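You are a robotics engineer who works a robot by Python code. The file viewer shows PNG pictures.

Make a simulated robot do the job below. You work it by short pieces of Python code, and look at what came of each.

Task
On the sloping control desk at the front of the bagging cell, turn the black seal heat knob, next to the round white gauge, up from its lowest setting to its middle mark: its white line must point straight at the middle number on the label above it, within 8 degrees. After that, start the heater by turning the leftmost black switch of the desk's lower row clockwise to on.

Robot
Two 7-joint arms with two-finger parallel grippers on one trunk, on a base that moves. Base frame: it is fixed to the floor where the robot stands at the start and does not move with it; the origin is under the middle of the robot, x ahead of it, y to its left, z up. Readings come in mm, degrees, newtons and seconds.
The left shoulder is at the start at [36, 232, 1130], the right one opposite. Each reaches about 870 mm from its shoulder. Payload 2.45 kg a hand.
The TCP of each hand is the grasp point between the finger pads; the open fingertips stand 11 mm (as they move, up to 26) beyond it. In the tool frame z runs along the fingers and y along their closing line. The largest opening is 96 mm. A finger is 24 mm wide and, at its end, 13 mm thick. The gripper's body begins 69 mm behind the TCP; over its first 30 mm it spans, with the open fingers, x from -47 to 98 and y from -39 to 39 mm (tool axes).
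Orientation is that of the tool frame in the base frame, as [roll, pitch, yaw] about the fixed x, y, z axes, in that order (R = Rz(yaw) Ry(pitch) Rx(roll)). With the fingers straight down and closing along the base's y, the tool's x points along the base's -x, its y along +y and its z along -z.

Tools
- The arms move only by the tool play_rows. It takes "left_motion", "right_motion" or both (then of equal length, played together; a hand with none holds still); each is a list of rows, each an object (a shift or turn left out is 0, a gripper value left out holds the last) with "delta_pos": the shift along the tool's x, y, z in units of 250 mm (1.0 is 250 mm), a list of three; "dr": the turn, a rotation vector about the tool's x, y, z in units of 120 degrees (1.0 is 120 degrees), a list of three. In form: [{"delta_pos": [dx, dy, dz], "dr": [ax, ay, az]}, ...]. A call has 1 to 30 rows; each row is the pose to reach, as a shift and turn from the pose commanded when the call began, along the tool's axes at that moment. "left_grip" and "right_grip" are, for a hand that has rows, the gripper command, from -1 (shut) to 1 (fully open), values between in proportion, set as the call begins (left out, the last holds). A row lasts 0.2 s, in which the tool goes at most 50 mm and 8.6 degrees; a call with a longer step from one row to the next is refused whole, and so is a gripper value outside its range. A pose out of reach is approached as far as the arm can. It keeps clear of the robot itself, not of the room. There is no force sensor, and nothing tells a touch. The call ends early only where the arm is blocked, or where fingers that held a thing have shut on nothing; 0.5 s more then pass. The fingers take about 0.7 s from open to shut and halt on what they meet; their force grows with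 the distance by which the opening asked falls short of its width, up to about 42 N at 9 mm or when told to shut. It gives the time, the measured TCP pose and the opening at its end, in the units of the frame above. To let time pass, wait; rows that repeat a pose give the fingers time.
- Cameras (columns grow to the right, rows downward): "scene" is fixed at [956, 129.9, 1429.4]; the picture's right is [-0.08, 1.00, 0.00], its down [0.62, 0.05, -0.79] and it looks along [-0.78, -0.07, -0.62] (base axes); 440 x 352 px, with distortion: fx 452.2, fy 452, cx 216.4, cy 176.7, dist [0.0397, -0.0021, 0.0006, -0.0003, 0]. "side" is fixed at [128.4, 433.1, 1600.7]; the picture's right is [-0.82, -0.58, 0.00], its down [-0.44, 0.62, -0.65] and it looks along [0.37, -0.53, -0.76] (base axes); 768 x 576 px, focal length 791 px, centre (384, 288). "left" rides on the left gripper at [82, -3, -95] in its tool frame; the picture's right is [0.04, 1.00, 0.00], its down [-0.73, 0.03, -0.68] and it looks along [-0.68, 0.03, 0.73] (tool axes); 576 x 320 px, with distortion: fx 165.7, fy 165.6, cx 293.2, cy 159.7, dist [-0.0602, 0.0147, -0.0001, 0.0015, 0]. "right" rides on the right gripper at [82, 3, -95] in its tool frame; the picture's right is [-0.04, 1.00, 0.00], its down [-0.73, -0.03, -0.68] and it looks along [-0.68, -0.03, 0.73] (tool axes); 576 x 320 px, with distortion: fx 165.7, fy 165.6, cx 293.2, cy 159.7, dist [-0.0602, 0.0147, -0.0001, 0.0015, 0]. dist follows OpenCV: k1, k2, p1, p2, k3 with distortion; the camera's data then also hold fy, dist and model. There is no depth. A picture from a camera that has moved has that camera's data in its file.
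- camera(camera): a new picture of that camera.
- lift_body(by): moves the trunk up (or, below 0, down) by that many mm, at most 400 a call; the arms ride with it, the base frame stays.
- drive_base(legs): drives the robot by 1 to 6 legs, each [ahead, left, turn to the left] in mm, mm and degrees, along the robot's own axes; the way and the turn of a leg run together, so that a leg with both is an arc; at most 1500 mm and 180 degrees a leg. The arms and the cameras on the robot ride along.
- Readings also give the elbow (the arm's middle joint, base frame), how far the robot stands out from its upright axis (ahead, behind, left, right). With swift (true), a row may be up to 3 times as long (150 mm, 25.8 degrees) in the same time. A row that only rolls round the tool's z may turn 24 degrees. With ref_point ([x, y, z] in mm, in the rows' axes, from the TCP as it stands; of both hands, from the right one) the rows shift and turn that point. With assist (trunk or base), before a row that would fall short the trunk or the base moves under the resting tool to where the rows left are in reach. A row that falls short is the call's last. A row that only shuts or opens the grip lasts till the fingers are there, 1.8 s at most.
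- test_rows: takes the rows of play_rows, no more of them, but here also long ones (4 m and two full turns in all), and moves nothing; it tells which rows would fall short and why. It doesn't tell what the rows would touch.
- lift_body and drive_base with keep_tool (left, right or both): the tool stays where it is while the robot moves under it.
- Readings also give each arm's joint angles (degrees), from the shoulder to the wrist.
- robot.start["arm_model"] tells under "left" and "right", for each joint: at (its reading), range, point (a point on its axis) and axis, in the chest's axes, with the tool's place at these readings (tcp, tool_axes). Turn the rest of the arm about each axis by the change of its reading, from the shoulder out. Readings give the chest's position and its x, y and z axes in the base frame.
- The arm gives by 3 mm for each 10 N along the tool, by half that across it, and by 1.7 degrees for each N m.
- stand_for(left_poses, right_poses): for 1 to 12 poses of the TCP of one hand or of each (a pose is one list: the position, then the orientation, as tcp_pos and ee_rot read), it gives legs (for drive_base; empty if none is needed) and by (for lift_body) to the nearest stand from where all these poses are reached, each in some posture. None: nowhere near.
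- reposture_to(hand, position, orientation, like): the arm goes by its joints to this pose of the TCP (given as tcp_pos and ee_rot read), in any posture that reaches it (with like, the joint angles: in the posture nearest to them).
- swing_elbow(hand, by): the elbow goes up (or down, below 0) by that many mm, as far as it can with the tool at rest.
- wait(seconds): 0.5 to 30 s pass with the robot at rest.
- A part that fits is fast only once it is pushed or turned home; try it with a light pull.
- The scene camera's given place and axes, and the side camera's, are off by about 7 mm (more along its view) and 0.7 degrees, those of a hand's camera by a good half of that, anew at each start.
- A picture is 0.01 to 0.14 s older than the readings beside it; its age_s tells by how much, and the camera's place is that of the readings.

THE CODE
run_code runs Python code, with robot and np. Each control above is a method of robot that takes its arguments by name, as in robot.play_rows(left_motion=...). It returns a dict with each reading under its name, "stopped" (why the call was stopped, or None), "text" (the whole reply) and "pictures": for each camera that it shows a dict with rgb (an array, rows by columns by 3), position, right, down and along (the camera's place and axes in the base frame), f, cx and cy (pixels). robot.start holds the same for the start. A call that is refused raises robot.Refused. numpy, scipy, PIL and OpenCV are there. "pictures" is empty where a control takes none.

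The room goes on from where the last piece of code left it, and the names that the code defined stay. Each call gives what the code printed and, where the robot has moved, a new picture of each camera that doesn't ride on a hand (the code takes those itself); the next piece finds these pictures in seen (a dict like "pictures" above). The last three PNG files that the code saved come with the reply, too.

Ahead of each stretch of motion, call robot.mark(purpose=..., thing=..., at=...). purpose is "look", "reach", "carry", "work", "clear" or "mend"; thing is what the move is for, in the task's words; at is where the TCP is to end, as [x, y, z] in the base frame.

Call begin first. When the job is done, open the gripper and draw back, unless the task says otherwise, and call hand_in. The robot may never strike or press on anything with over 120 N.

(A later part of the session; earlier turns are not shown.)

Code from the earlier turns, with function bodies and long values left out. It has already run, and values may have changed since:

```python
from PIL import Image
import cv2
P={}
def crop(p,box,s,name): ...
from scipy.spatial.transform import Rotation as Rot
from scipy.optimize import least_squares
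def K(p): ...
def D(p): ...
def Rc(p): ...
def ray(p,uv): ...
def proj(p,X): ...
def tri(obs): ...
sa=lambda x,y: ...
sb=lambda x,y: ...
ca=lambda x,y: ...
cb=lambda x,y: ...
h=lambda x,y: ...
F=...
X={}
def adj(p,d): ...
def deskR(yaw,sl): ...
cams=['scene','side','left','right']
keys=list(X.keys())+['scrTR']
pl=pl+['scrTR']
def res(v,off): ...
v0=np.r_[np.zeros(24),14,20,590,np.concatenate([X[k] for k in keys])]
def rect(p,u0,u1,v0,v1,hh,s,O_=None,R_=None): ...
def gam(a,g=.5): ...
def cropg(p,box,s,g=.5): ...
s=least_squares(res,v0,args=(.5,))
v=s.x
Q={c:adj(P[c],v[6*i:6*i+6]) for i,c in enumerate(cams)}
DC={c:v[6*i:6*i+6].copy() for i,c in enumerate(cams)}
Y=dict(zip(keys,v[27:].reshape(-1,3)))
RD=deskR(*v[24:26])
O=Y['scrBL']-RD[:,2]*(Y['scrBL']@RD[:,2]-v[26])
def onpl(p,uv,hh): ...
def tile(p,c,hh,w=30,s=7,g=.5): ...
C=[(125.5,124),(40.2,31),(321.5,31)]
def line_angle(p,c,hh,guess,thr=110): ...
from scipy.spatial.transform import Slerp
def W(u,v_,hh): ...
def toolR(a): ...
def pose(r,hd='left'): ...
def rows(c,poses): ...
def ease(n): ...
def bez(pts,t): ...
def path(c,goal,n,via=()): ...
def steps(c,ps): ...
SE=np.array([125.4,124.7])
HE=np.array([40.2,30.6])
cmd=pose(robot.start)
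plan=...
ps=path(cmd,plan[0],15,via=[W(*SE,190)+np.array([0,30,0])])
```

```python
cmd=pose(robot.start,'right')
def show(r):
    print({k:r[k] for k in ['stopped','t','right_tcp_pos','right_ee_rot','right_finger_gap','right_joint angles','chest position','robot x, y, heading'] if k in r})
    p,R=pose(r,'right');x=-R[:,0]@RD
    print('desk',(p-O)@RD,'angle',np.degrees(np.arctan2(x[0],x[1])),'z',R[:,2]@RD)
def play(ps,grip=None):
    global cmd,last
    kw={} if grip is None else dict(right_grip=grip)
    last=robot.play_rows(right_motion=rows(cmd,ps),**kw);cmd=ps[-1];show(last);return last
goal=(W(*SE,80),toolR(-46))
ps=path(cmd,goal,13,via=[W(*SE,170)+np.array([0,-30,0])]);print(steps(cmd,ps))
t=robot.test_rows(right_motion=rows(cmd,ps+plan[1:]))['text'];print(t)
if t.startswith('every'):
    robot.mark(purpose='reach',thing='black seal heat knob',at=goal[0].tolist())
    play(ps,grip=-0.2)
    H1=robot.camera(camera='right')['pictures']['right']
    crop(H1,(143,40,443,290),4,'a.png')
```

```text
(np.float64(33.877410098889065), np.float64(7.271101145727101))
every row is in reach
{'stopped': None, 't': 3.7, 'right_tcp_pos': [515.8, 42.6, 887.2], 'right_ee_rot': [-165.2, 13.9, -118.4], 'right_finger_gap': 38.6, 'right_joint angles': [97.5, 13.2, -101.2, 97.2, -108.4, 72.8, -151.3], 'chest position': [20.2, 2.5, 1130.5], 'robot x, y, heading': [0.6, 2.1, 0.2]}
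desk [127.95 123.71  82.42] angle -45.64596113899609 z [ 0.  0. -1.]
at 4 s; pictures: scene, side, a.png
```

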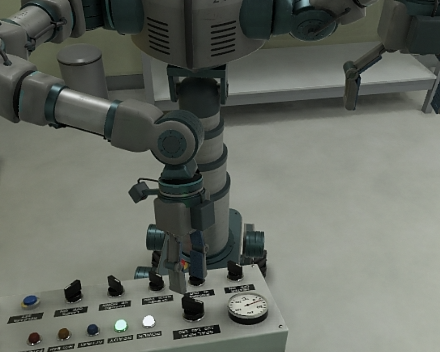

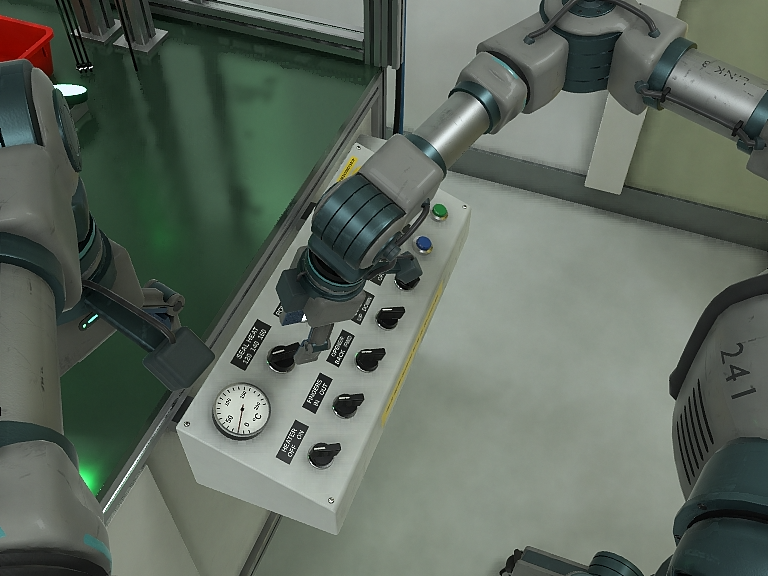

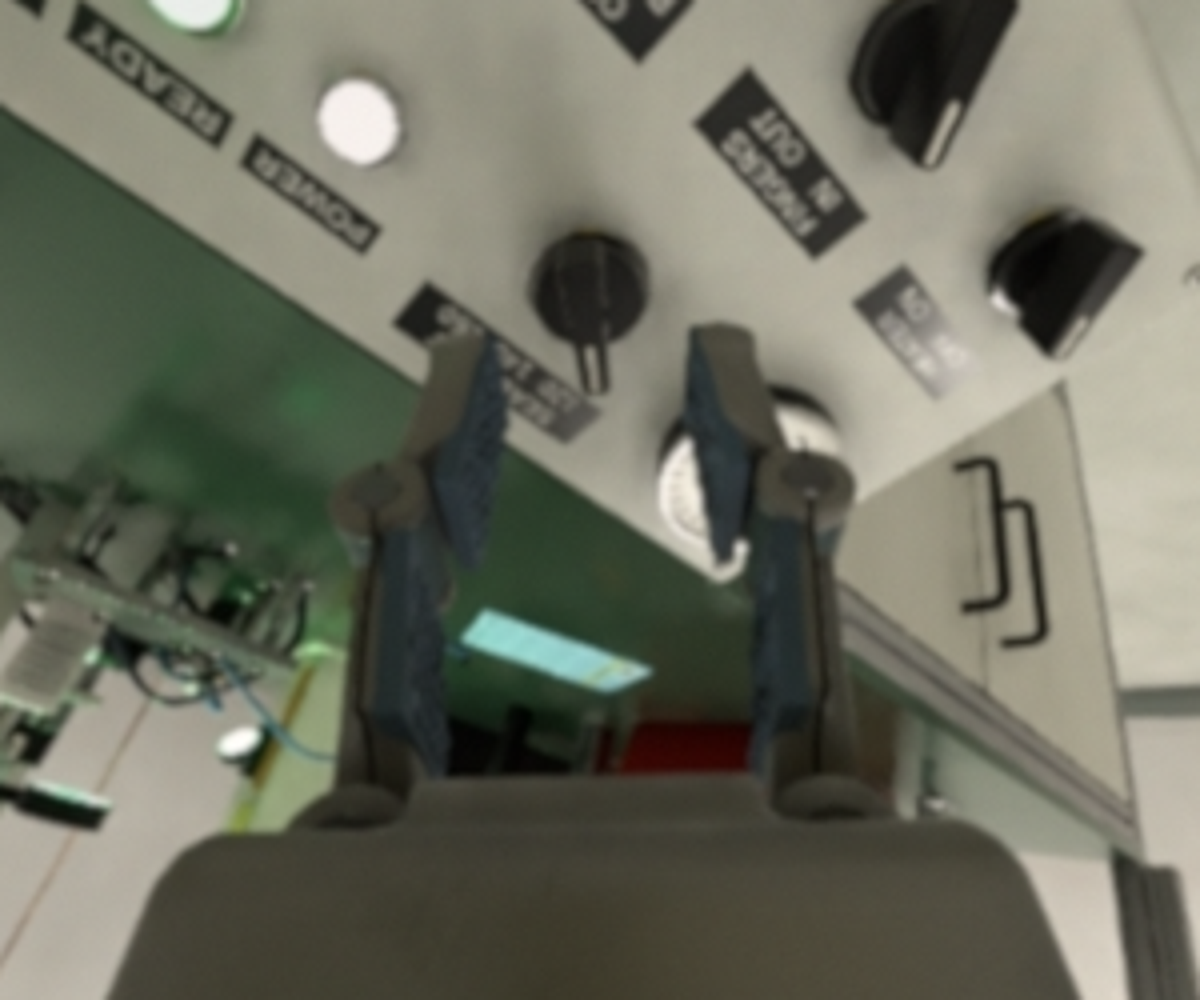

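```python
S1=dict(seen);r1=last
hh1=lambda x,y:(143+x/4,40+y/4)
new={'sealBR':hh1(428,280),'sealTR':hh1(391,322),'sealTL':hh1(567,445),'sealBL':hh1(603,409),'heatBR':hh1(903,263),'heatTR':hh1(852,302),'heatTL':hh1(938,401),'openTL':hh1(640,65),'power':hh1(358,121),'sealW0':hh1(596,391),'sealW1':hh1(591,345),'heatW0':hh1(1059,356),'heatW1':hh1(1086,319)}
q=adj(H1,DC['right'])
for k,uv in new.items(): print(k,np.array(uv)-.5-proj(q,Y[k])[0],onpl(q,uv,((Y[k]-O)@RD)[2])-(Y[k]-O)@RD)
p,R=pose(r1,'right')
def over(q,pts,box,s):
    im=cropg(q,box,s,.7).copy()
    for uv in proj(q,np.array(pts)):
        cv2.circle(im,(int((uv[0]+.5-box[0])*s),int((uv[1]+.5-box[1])*s)),3,(255,0,0),-1)
    return im
tips=[p+R@np.array([x,y,25]) for x in(-12,12) for y in(-19.3,19.3)]
Image.fromarray(over(q,tips+[W(*SE,30),W(*SE,0)],(233,80,353,180),9)).save('a.png')
Image.fromarray(over(adj(S1['scene'],DC['scene']),tips+[W(*SE,30),W(*SE,0)],(140,230,240,330),9)).save('b.png')
Image.fromarray(over(adj(S1['side'],DC['side']),tips+[W(*SE,30),W(*SE,0)],(250,300,350,400),9)).save('c.png')
print(R.T@(H1['position']-p))
```

```text
sealBR [-2.1   2.25] [ 0.23  3.93 -0.  ]
sealTR [-2.14  1.54] [0.81 3.54 0.  ]
sealTL [-2.08  1.03] [ 0.88  3.34 -0.  ]
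sealBL [-3.11  0.24] [2.73 3.09 0.  ]
heatBR [-3.87  2.68] [ 0.31  4.72 -0.  ]
heatTR [-2.88  2.1 ] [0.13 3.86 0.  ]
heatTL [-2.47  1.64] [-0.07  3.61 -0.  ]
openTL [-2.76  2.55] [ 0.36  3.23 -0.  ]
power [-3.15  1.04] [ 1.77  2.83 -0.  ]
sealW0 [-3.01  0.54] [1.88 2.71 0.  ]
sealW1 [-3.1 -0.1] [2.38 2.06 0.  ]
heatW0 [-2.99  2.59] [-0.91  3.56  0.  ]
heatW1 [-4.5  2.9] [-0.03  4.52 -0.  ]
[ 81.82   3.27 -93.2 ]
at 4 s; pictures: a.png, b.png, c.png
```

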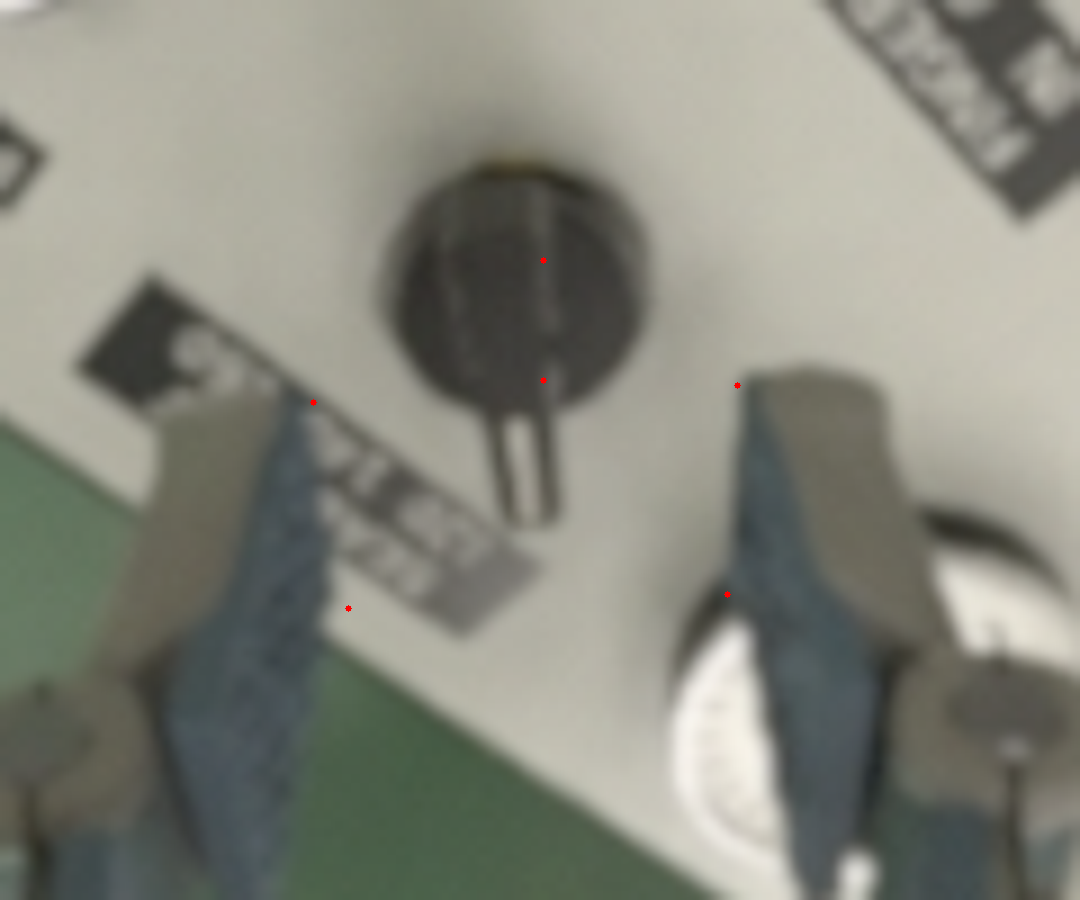

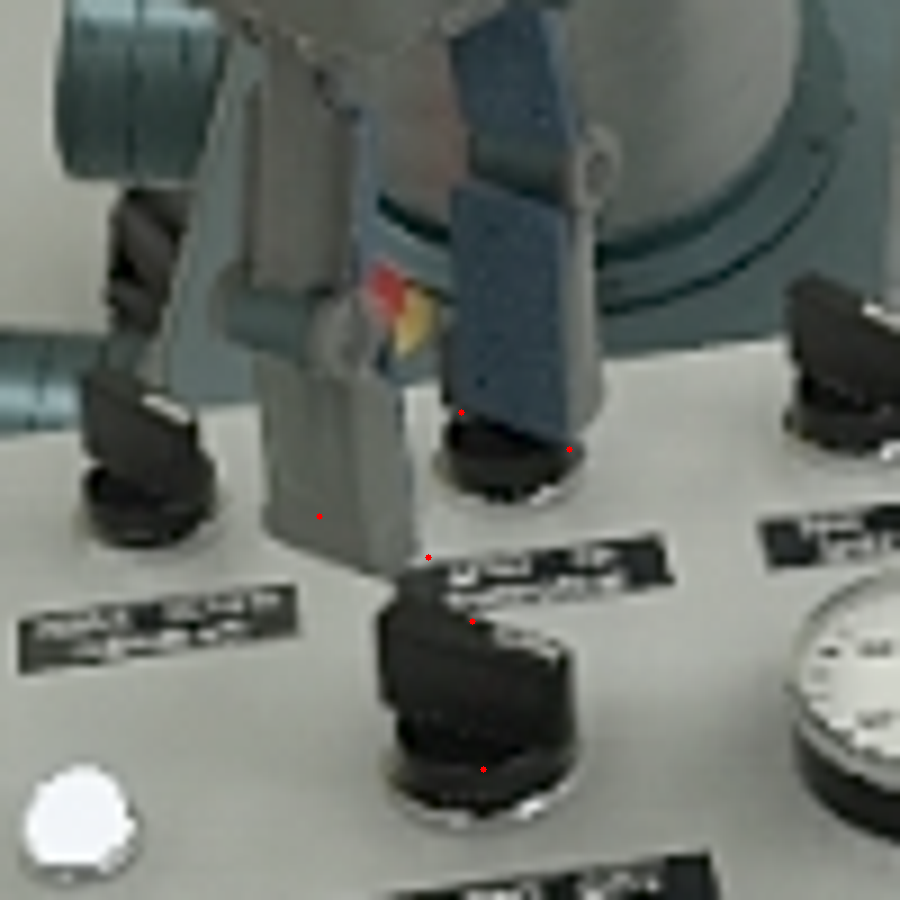

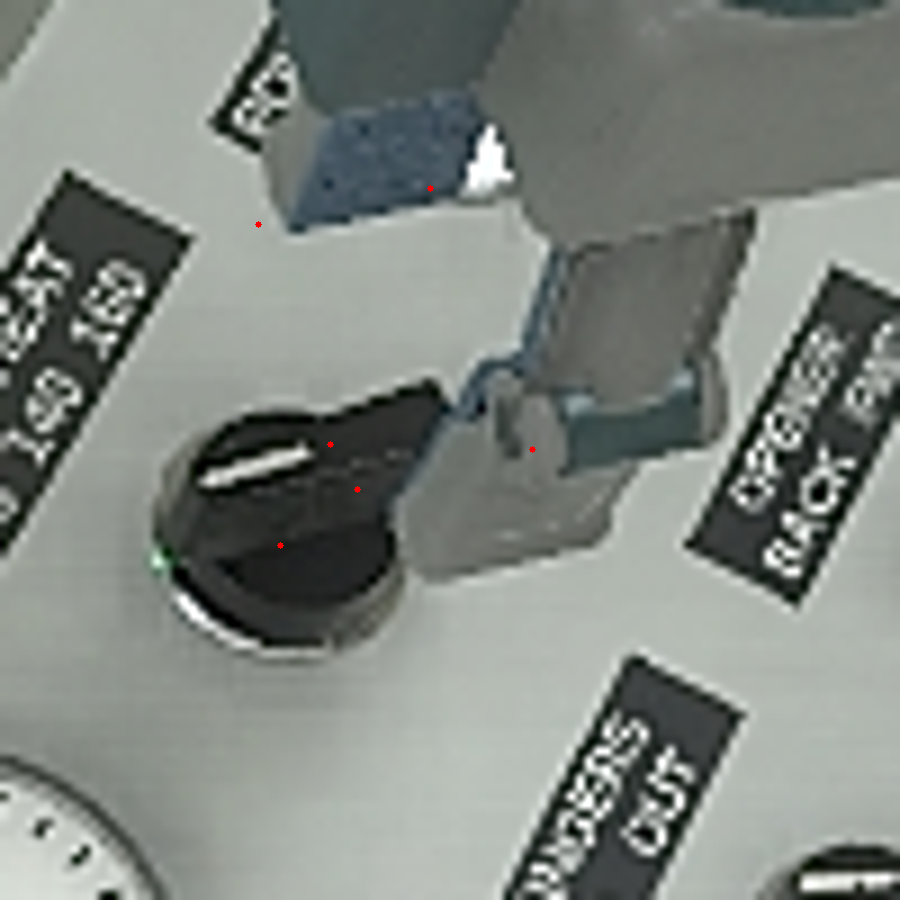

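```python
r=robot.camera(camera='right');print(r['text'])
q=r['pictures']['right'];print(q['position'],H1['position'])
# tool pose implied by camera data
Rtc=np.array([[-0.04,1,0],[-0.73,-0.03,-0.68],[-0.68,-0.03,0.73]]).T
p0,R0=pose(robot.start,'right');print(R0.T@(P['right']['position']-p0),R0.T@Rc(P['right'])*100)
if 'right_tcp_pos' in r: show(r);r1=r
p1,R1=pose(r1,'right');print(R1.T@(q['position']-p1),R1.T@Rc(q)*100)
tipobs=[('h',(12,-1),(233+297/9,80+388/9)),('h',(12,1),(233+745/9,80+372/9)),('h',(-12,1),(233+728/9,80+570/9)),
 ('scene',(-12,1),(140+567/9,230+444/9)),('scene',(12,1),(140+458/9,230+406/9)),('scene',(-12,-1),(140+420/9,230+552/9)),
 ('side',(-12,-1),(250+289/9,300+234/9)),('side',(12,-1),(250+461/9,300+197/9))]
def res2(v):
    r=list(res(v[:-8],.5));d=v[:24].reshape(4,6);Yk=dict(zip(keys,v[27:-8].reshape(-1,3)))
    e=v[-6:]; r+=list(e/np.array([.7,.7,.7,.15,.15,.15]))
    qh=adj(adj(H1,d[3]),e)
    for k,uv in new.items(): r+=list((proj(qh,Yk[k])[0]-np.array(uv)+.5)/.5)
    for c,(x,sy),uv in tipobs:
        qq=qh if c=='h' else adj(P[c],d[cams.index(c)])
        r+=list((proj(qq,p1+R1@np.array([x,sy*v[-8],v[-7]]))[0]-np.array(uv)+.5)/.6)
    r+=[(v[-8]-19.3)/1,(v[-7]-24.5)/1.5]
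    return np.array(r)
s=least_squares(res2,np.r_[v,19.3,24.5,np.zeros(6)],loss='soft_l1');v2=s.x
print(s.cost,v2[:24].reshape(4,6),v2[24:27],v2[-8:]);print(s.fun[-44:])
Y2=dict(zip(keys,v2[27:-8].reshape(-1,3)))
for k in keys: print(k,(Y2[k]-Y[k])@RD)
```

```text
taken
[444.1 -33.3 954.2] [444.1 -33.3 954.2]
[ 81.2   1.8 -94.4] [[ -4.07 -73.49 -67.7 ]
 [ 99.92  -3.02  -2.73]
 [ -0.04 -67.75  73.55]]
[ 81.82   3.27 -93.2 ] [[ -4.09 -73.17 -68.04]
 [ 99.92  -3.03  -2.76]
 [ -0.04 -68.09  73.23]]
32.837680495129845 [[-7.41  1.4  -7.4  -0.56  0.07 -0.29]
 [-1.26  0.12  8.76 -0.33  0.14  0.01]
 [ 2.07  1.3  -0.72 -0.04  0.11 -0.17]
 [ 1.52  2.43 -0.66 -0.22  0.28  0.28]] [ 14.18  20.14 576.86] [20.   24.18 -0.18 -0.31 -0.16  0.03  0.01 -0.16]
[-0.44 -0.77 -0.28 -0.22 -0.34 -0.03  0.93  1.36  0.71 -0.73 -0.15 -0.45 -0.68 -0.38 -0.38 -0.02  0.57  0.66  0.21  0.72  0.14  1.45 -0.51 -0.05  0.67 -0.48
  0.22 -0.67 -0.93 -0.86  0.09  1.6  -0.16 -0.48  0.13 -0.38  0.18  0.14 -0.8  -0.14 -0.65 -0.08  0.7  -0.21]
scrTL [-0.39  3.77  2.13]
scrBL [-0.34  4.51  2.12]
scrBR [-2.04  4.71  2.04]
sealTL [-0.63  3.83  2.08]
sealBL [-0.15  3.94  1.97]
sealTR [-0.9   3.92  2.09]
sealBR [-1.15  4.17  2.12]
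heatTL [-0.56  4.21  2.18]
heatBL [-0.45  4.36  2.13]
heatTR [-0.73  4.35  2.16]
heatBR [-0.69  4.89  2.15]
openTL [-1.02  4.22  2.1 ]
openBL [-0.92  4.4   2.09]
openTR [-1.07  4.34  2.08]
openBR [-1.09  4.42  2.08]
relTL [-1.58  4.49  2.02]
relBL [-1.64  4.47  2.06]
relTR [-1.79  4.4   2.05]
relBR [-1.85  4.51  2.06]
gauge [-0.41  3.91  2.  ]
power [-0.47  3.76  1.58]
blue [-1.62  4.44  1.9 ]
sealW0 [-0.31  3.78  1.26]
sealW1 [-0.14  3.63  0.88]
heatW0 [-1.01  4.36  2.56]
heatW1 [-0.67  4.83  2.19]
scrTR [-2.07  3.99  2.06]
at 4 s; pictures: none, as the robot has not moved
```

```python
v=v2[:-8];Y=Y2
DC={c:v[6*i:6*i+6].copy() for i,c in enumerate(cams)};Q={c:adj(P[c],DC[c]) for c in cams}
RD=deskR(*v[24:26]);O=Y['scrBL']-RD[:,2]*(Y['scrBL']@RD[:,2]-v[26])
dk=lambda k:(Y[k]-O)@RD
SE=np.array([np.mean([dk('seal'+k)[0] for k in('TL','TR','BL','BR')]),124.3]);HE=np.array([np.mean([dk('heat'+k)[0] for k in('TL','TR','BL','BR')]),30.6]);print(SE,HE)
# best guess of the true present pose
pc=H1['position']-R1@np.array([82,3,-95])
cmd=((p1+pc)/2*.8+.2*cmd[0],Rot.from_matrix([R1,cmd[1]]).mean().as_matrix());print((cmd[0]-O)@RD)
goal=(W(*SE,40.5),toolR(-46.5))
robot.mark(purpose='reach',thing='black seal heat knob',at=goal[0].tolist())
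play(path(cmd,goal,5,via=[W(*SE,62)]))
def look():
    global H
    H=robot.camera(camera='right')['pictures']['right']
    Image.fromarray(cropg(H,(213,60,373,200),7,.7)).save('a.png')
    global SC,SD
    SC=robot.camera(camera='scene')['pictures']['scene'];SD=robot.camera(camera='side')['pictures']['side']
    Image.fromarray(cropg(SC,(150,230,280,340),8,.7)).save('b.png')
    Image.fromarray(cropg(SD,(220,300,400,480),6,.7)).save('c.png')
look()
```

```text
[125.24 124.3 ] [40.  30.6]
[127.69 119.3   79.12]
{'stopped': None, 't': 5.2, 'right_tcp_pos': [534.3, 50.8, 851.9], 'right_ee_rot': [-165.4, 13.5, -117.3], 'right_finger_gap': 38.6, 'right_joint angles': [94.2, 10.9, -102.9, 91.1, -110.0, 69.5, -154.9], 'chest position': [20.3, 2.6, 1130.5], 'robot x, y, heading': [0.6, 2.1, 0.2]}
desk [124.91 125.7   40.32] angle -46.75749610895859 z [-0.   -0.01 -1.  ]
at 5 s; pictures: scene, side, a.png, b.png, c.png
```

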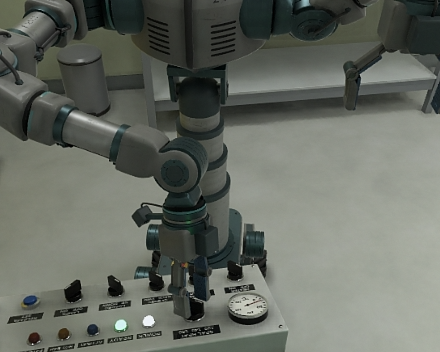

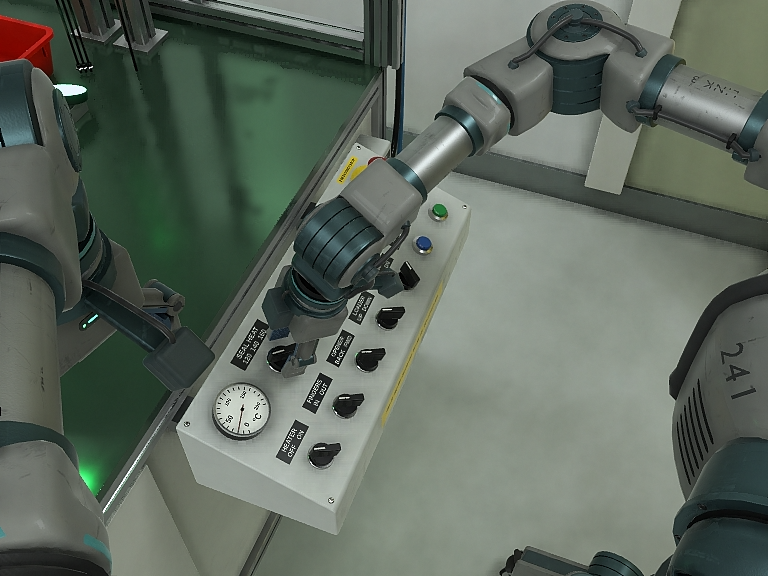

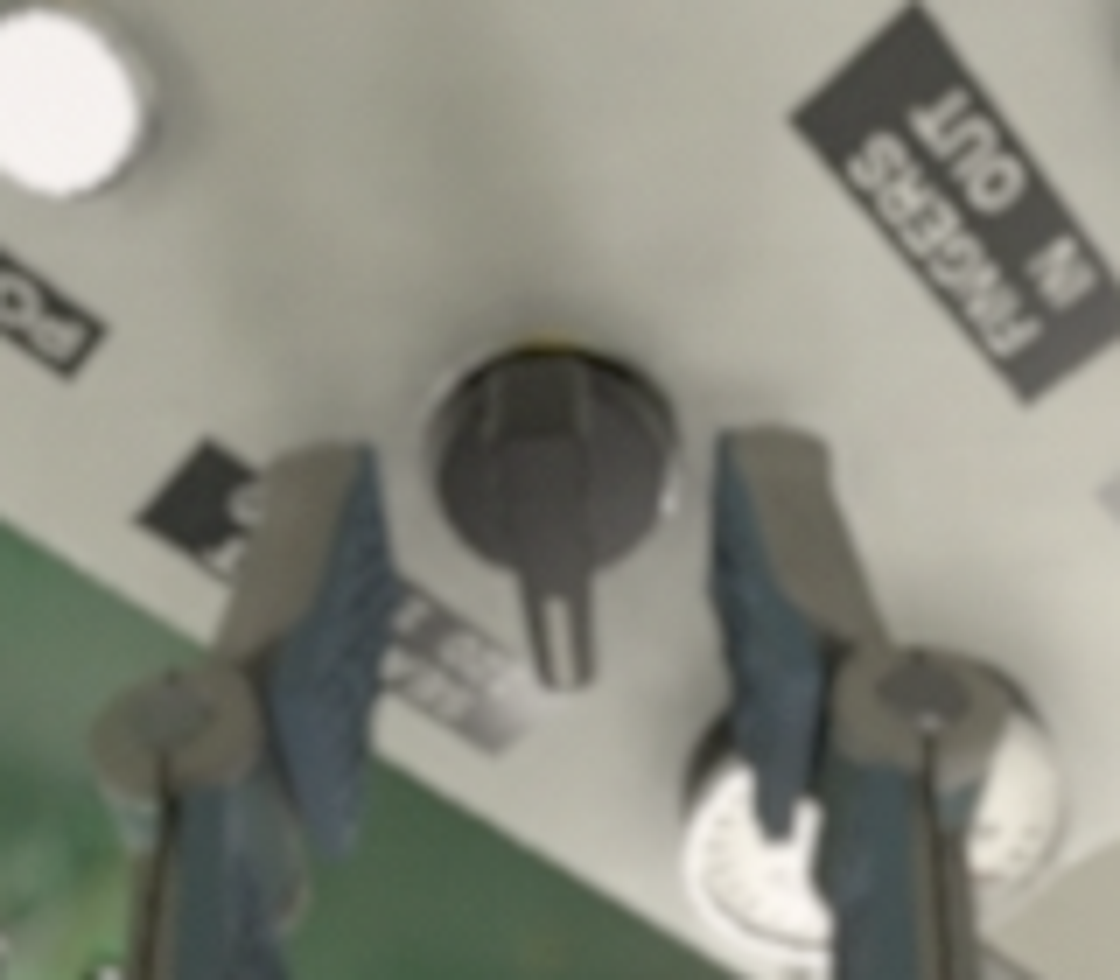

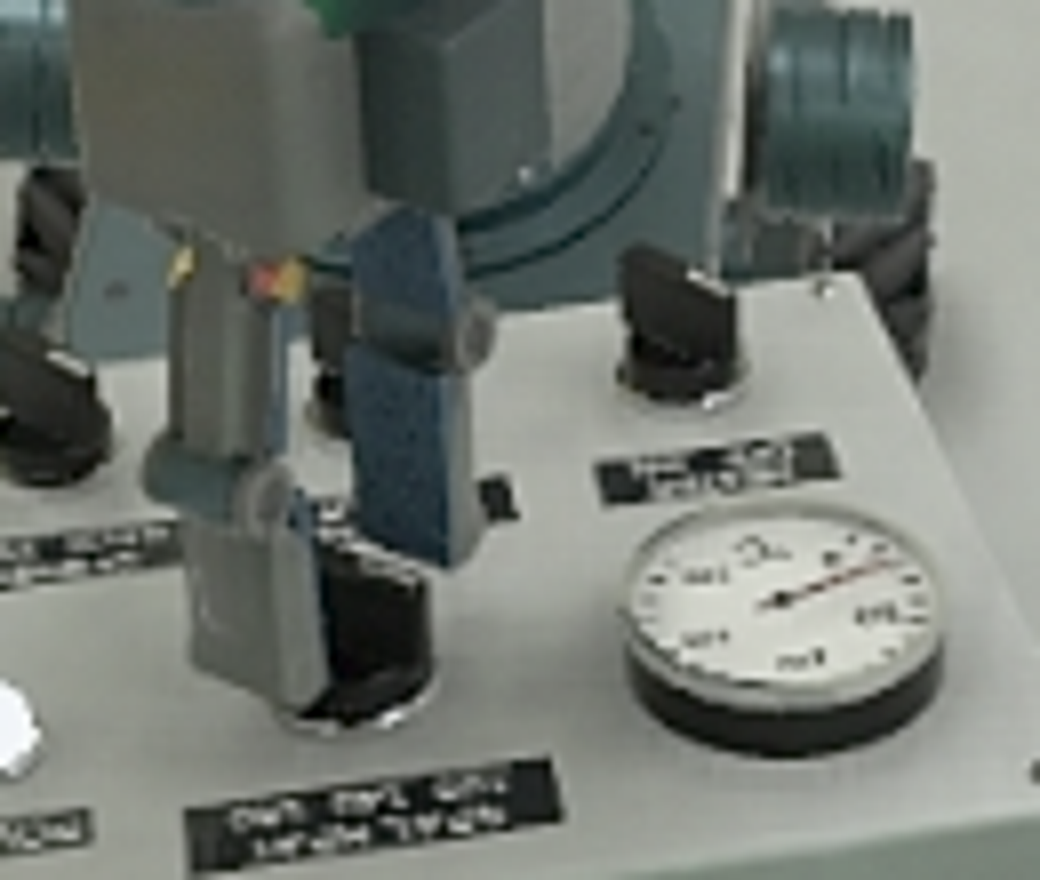

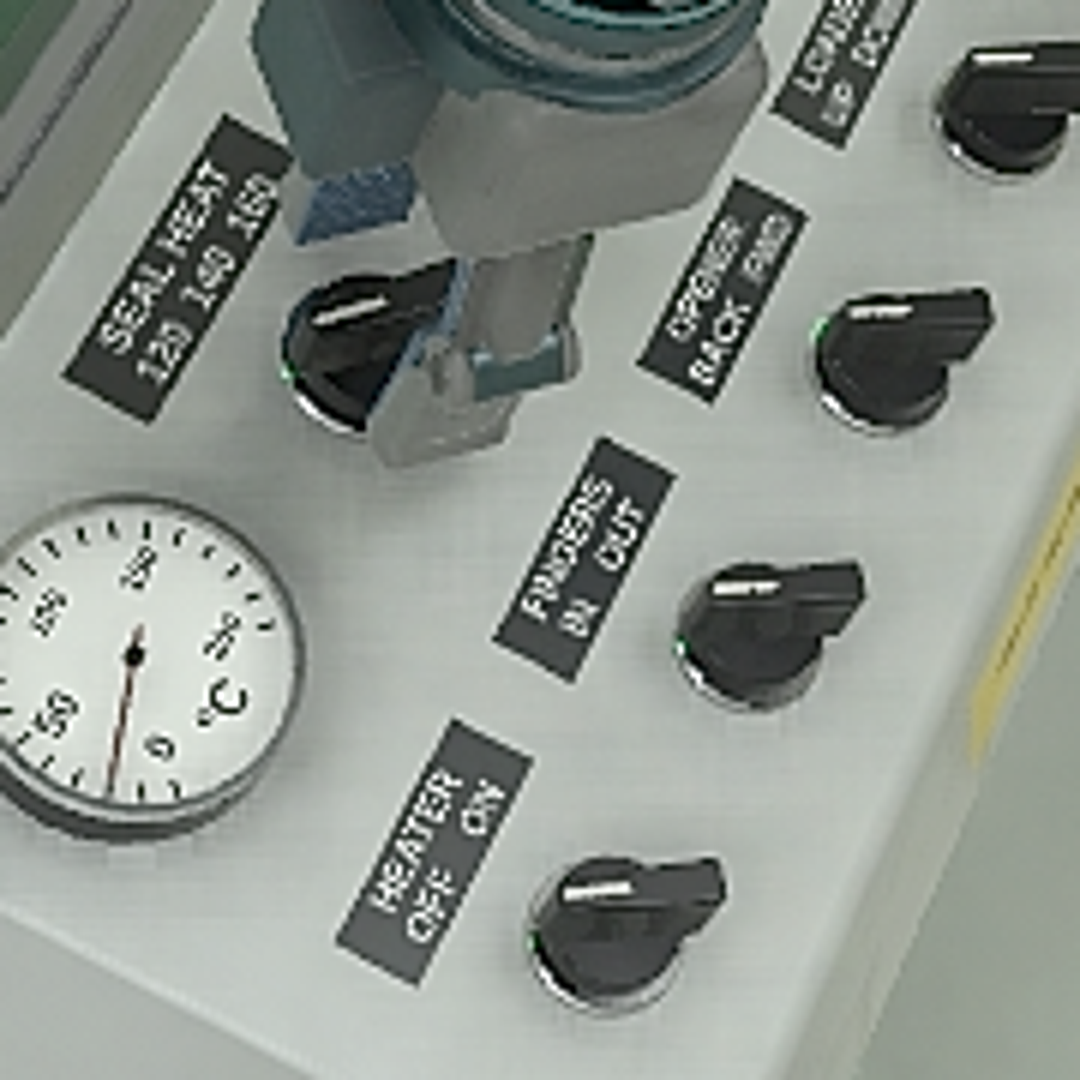

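```python
robot.mark(purpose='work',thing='black seal heat knob',at=cmd[0].tolist())
play([cmd],grip=-1)
if 4<last['right_finger_gap']<15:
    goal=(cmd[0],toolR(0))
    play(path(cmd,goal,8))
look()
```

```text
{'stopped': None, 't': 5.9, 'right_tcp_pos': [532.6, 51.1, 851.3], 'right_ee_rot': [-165.2, 13.7, -117.3], 'right_finger_gap': 10.8, 'right_joint angles': [94.2, 10.9, -103.1, 91.2, -110.4, 69.4, -154.7], 'chest position': [20.3, 2.7, 1130.4], 'robot x, y, heading': [0.6, 2.1, 0.2]}
desk [124.2  124.02  40.3 ] angle -46.705909786277196 z [-0. -0. -1.]
{'stopped': None, 't': 7.8, 'right_tcp_pos': [534.4, 50.2, 850.7], 'right_ee_rot': [-179.8, 20.0, -165.7], 'right_finger_gap': 10.8, 'right_joint angles': [89.9, 11.6, -97.8, 91.3, -114.0, 73.8, -109.8], 'chest position': [20.6, 2.7, 1130.4], 'robot x, y, heading': [0.6, 2.1, 0.2]}
desk [125.51 125.24  39.21] angle -0.11036410194684422 z [ 0. -0. -1.]
at 8 s; pictures: scene, side, a.png, b.png, c.png
```

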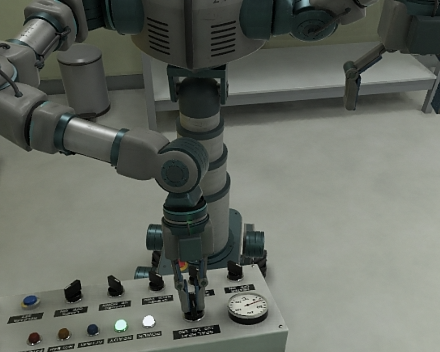

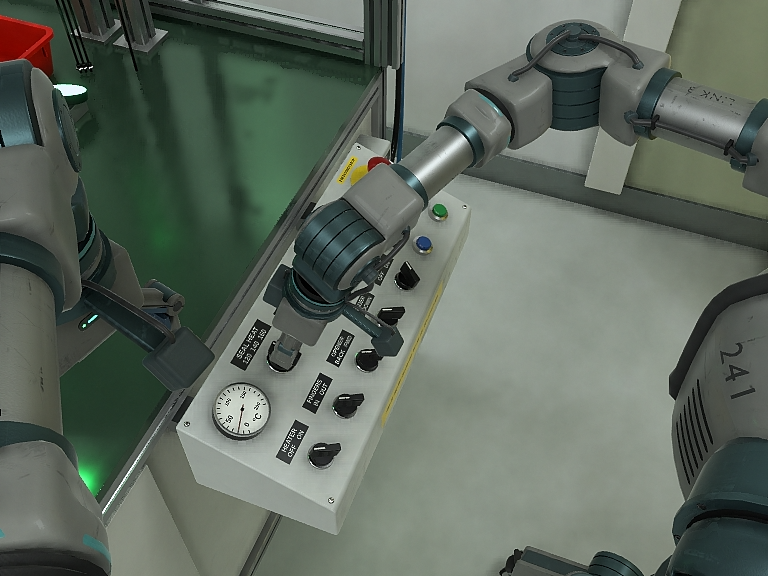

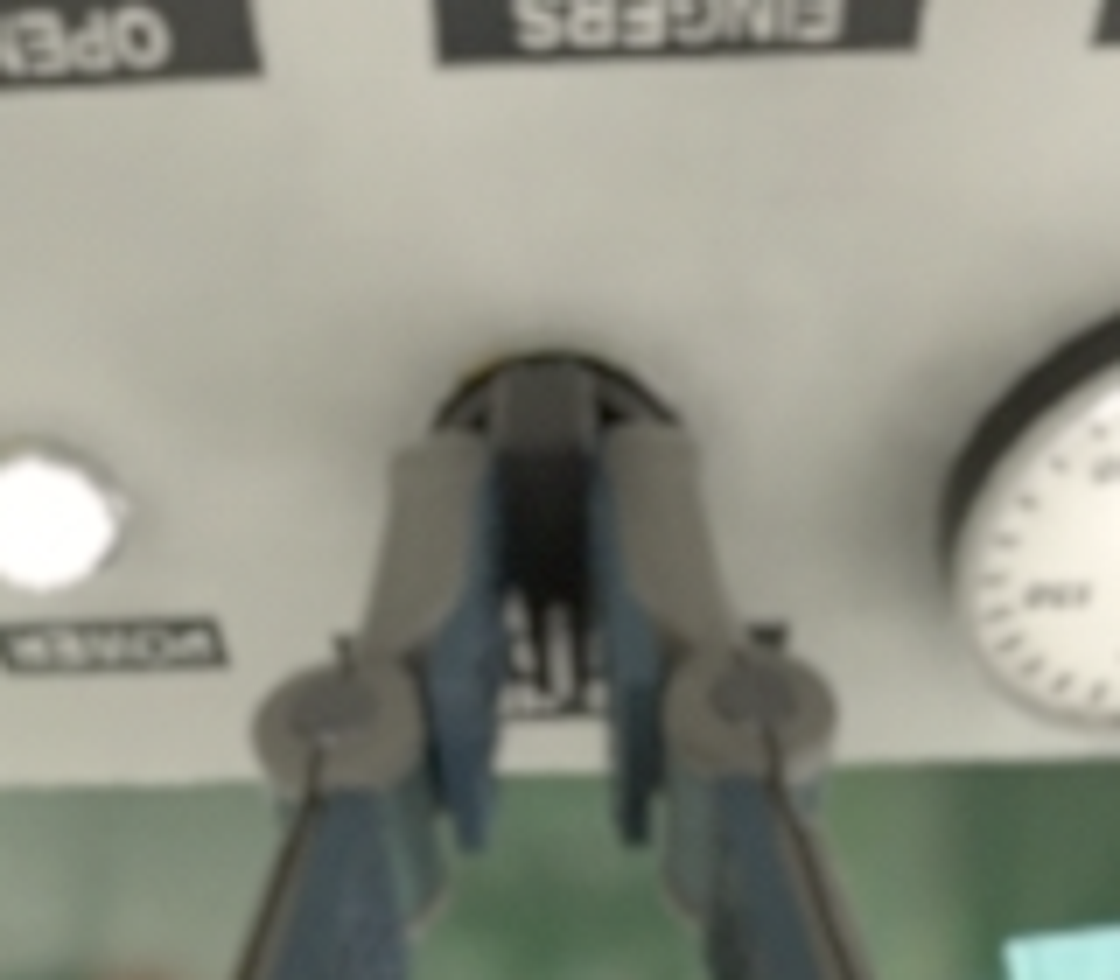

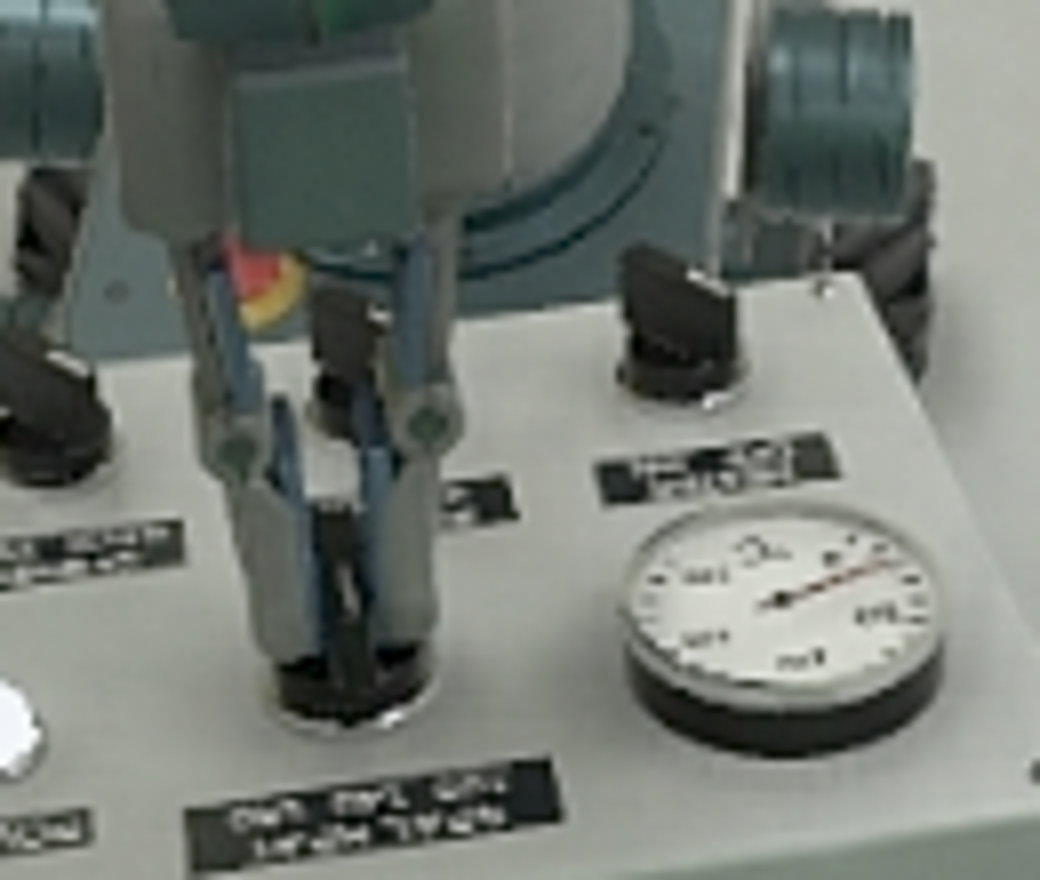

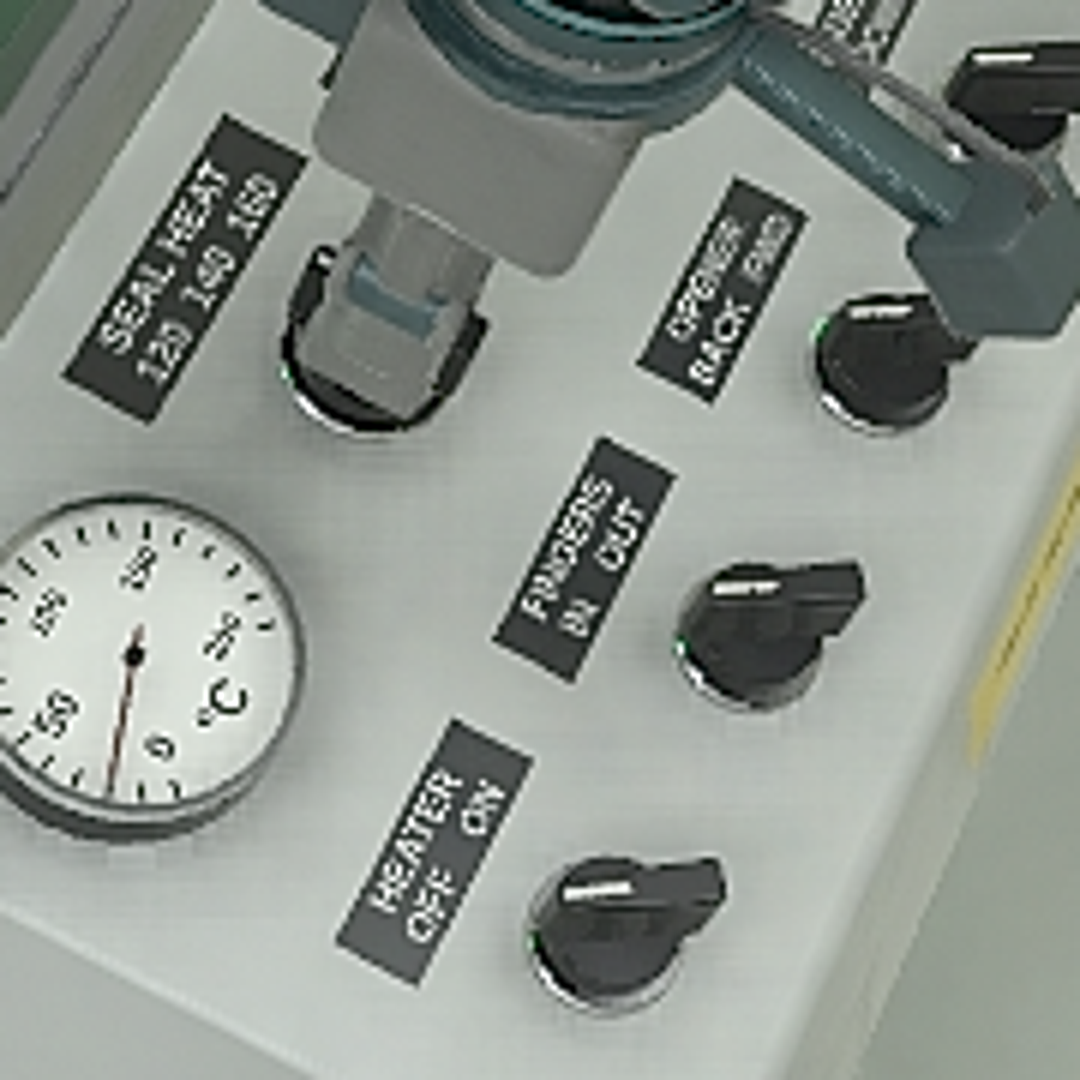

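```python
robot.mark(purpose='clear',thing='black seal heat knob',at=cmd[0].tolist())
play([cmd],grip=-0.25)
goal=(W(*HE,68),toolR(-30))
n=11;ts=ease(n);sl=Slerp([0,1],Rot.from_matrix([cmd[1],goal[1]]))
pts=[cmd[0],W(*SE,85),W(*SE,95),W(*HE,95),goal[0]]
ps=[(bez(pts,t),sl(float(np.clip((t-.15)/.85,0,1))).as_matrix()) for t in ts]
print(steps(cmd,ps));print(np.array([(p-O)@RD for p,R in ps]))
t=robot.test_rows(right_motion=rows(cmd,ps+[(W(*HE,40),toolR(-30)),(W(*HE,40),toolR(32))]))['text'];print(t)
if t.startswith('every') and last['right_finger_gap']>28:
    robot.mark(purpose='reach',thing='leftmost black switch of the lower row (heater)',at=goal[0].tolist())
    play(ps)
look()
sd=adj(SD,DC['side']);hq=adj(H,DC['right'])
Image.fromarray(np.vstack([np.hstack([tile(sd,SE,30),tile(adj(SC,DC['scene']),SE,30),tile(hq,SE,30)]),np.hstack([tile(hq,HE,30),tile(hq,HE,10),tile(hq,HE,1)])])).save('b.png')
```

```text
{'stopped': None, 't': 8.3, 'right_tcp_pos': [533.4, 51.2, 854.1], 'right_ee_rot': [-179.8, 20.0, -165.7], 'right_finger_gap': 35.9, 'right_joint angles': [90.0, 11.5, -97.6, 91.2, -113.8, 74.0, -109.9], 'chest position': [20.2, 2.6, 1130.5], 'robot x, y, heading': [0.6, 2.1, 0.2]}
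desk [124.3  125.73  42.65] angle -0.11036410194684422 z [ 0. -0. -1.]
(np.float64(29.160455018236807), np.float64(4.799575728112435))
[[125.23 124.3   44.53]
 [125.03 124.07  54.5 ]
 [123.45 122.33  66.65]
 [118.07 116.42  77.62]
 [106.66 103.87  85.22]
 [ 89.38  84.88  88.46]
 [ 69.77  63.32  87.33]
 [ 53.18  45.09  82.69]
 [ 43.45  34.39  76.22]
 [ 40.27  30.9   70.43]
 [ 40.    30.6   68.  ]]
every row is in reach
{'stopped': None, 't': 11.0, 'right_tcp_pos': [417.6, 108.2, 844.1], 'right_ee_rot': [-169.9, 17.2, -134.5], 'right_finger_gap': 35.9, 'right_joint angles': [92.4, 2.8, -102.9, 104.0, -115.9, 77.8, -117.7], 'chest position': [20.4, 2.8, 1130.3], 'robot x, y, heading': [0.6, 2.1, 0.2]}
desk [40.66 29.99 67.11] angle -29.771131606072398 z [-0. -0. -1.]
Traceback (most recent call last):
  File "code12", line 14, in <module>
    Image.fromarray(np.vstack([np.hstack([tile(sd,SE,30),tile(adj(SC,DC['scene']),SE,30),tile(hq,SE,30)]),np.hstack([tile(hq,HE,30),tile(hq,HE,10),tile(hq,HE,1)])])).save('b.png')
                    ~~~~~~~~~^^^^^^^^^^^^^^^^^^^^^^^^^^^^^^^^^^^^^^^^^^^^^^^^^^^^^^^^^^^^^^^^^^^^^^^^^^^^^^^^^^^^^^^^^^^^^^^^^^^^^^^^^^^^^^^^^^^^^^^^^^^^^^^^^^^^^^^
ValueError: all the input array dimensions except for the concatenation axis must match exactly, but along dimension 1, the array at index 0 has size 1257 and the array at index 1 has size 1260
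at 11 s; pictures: scene, side, a.png, b.png, c.png
```

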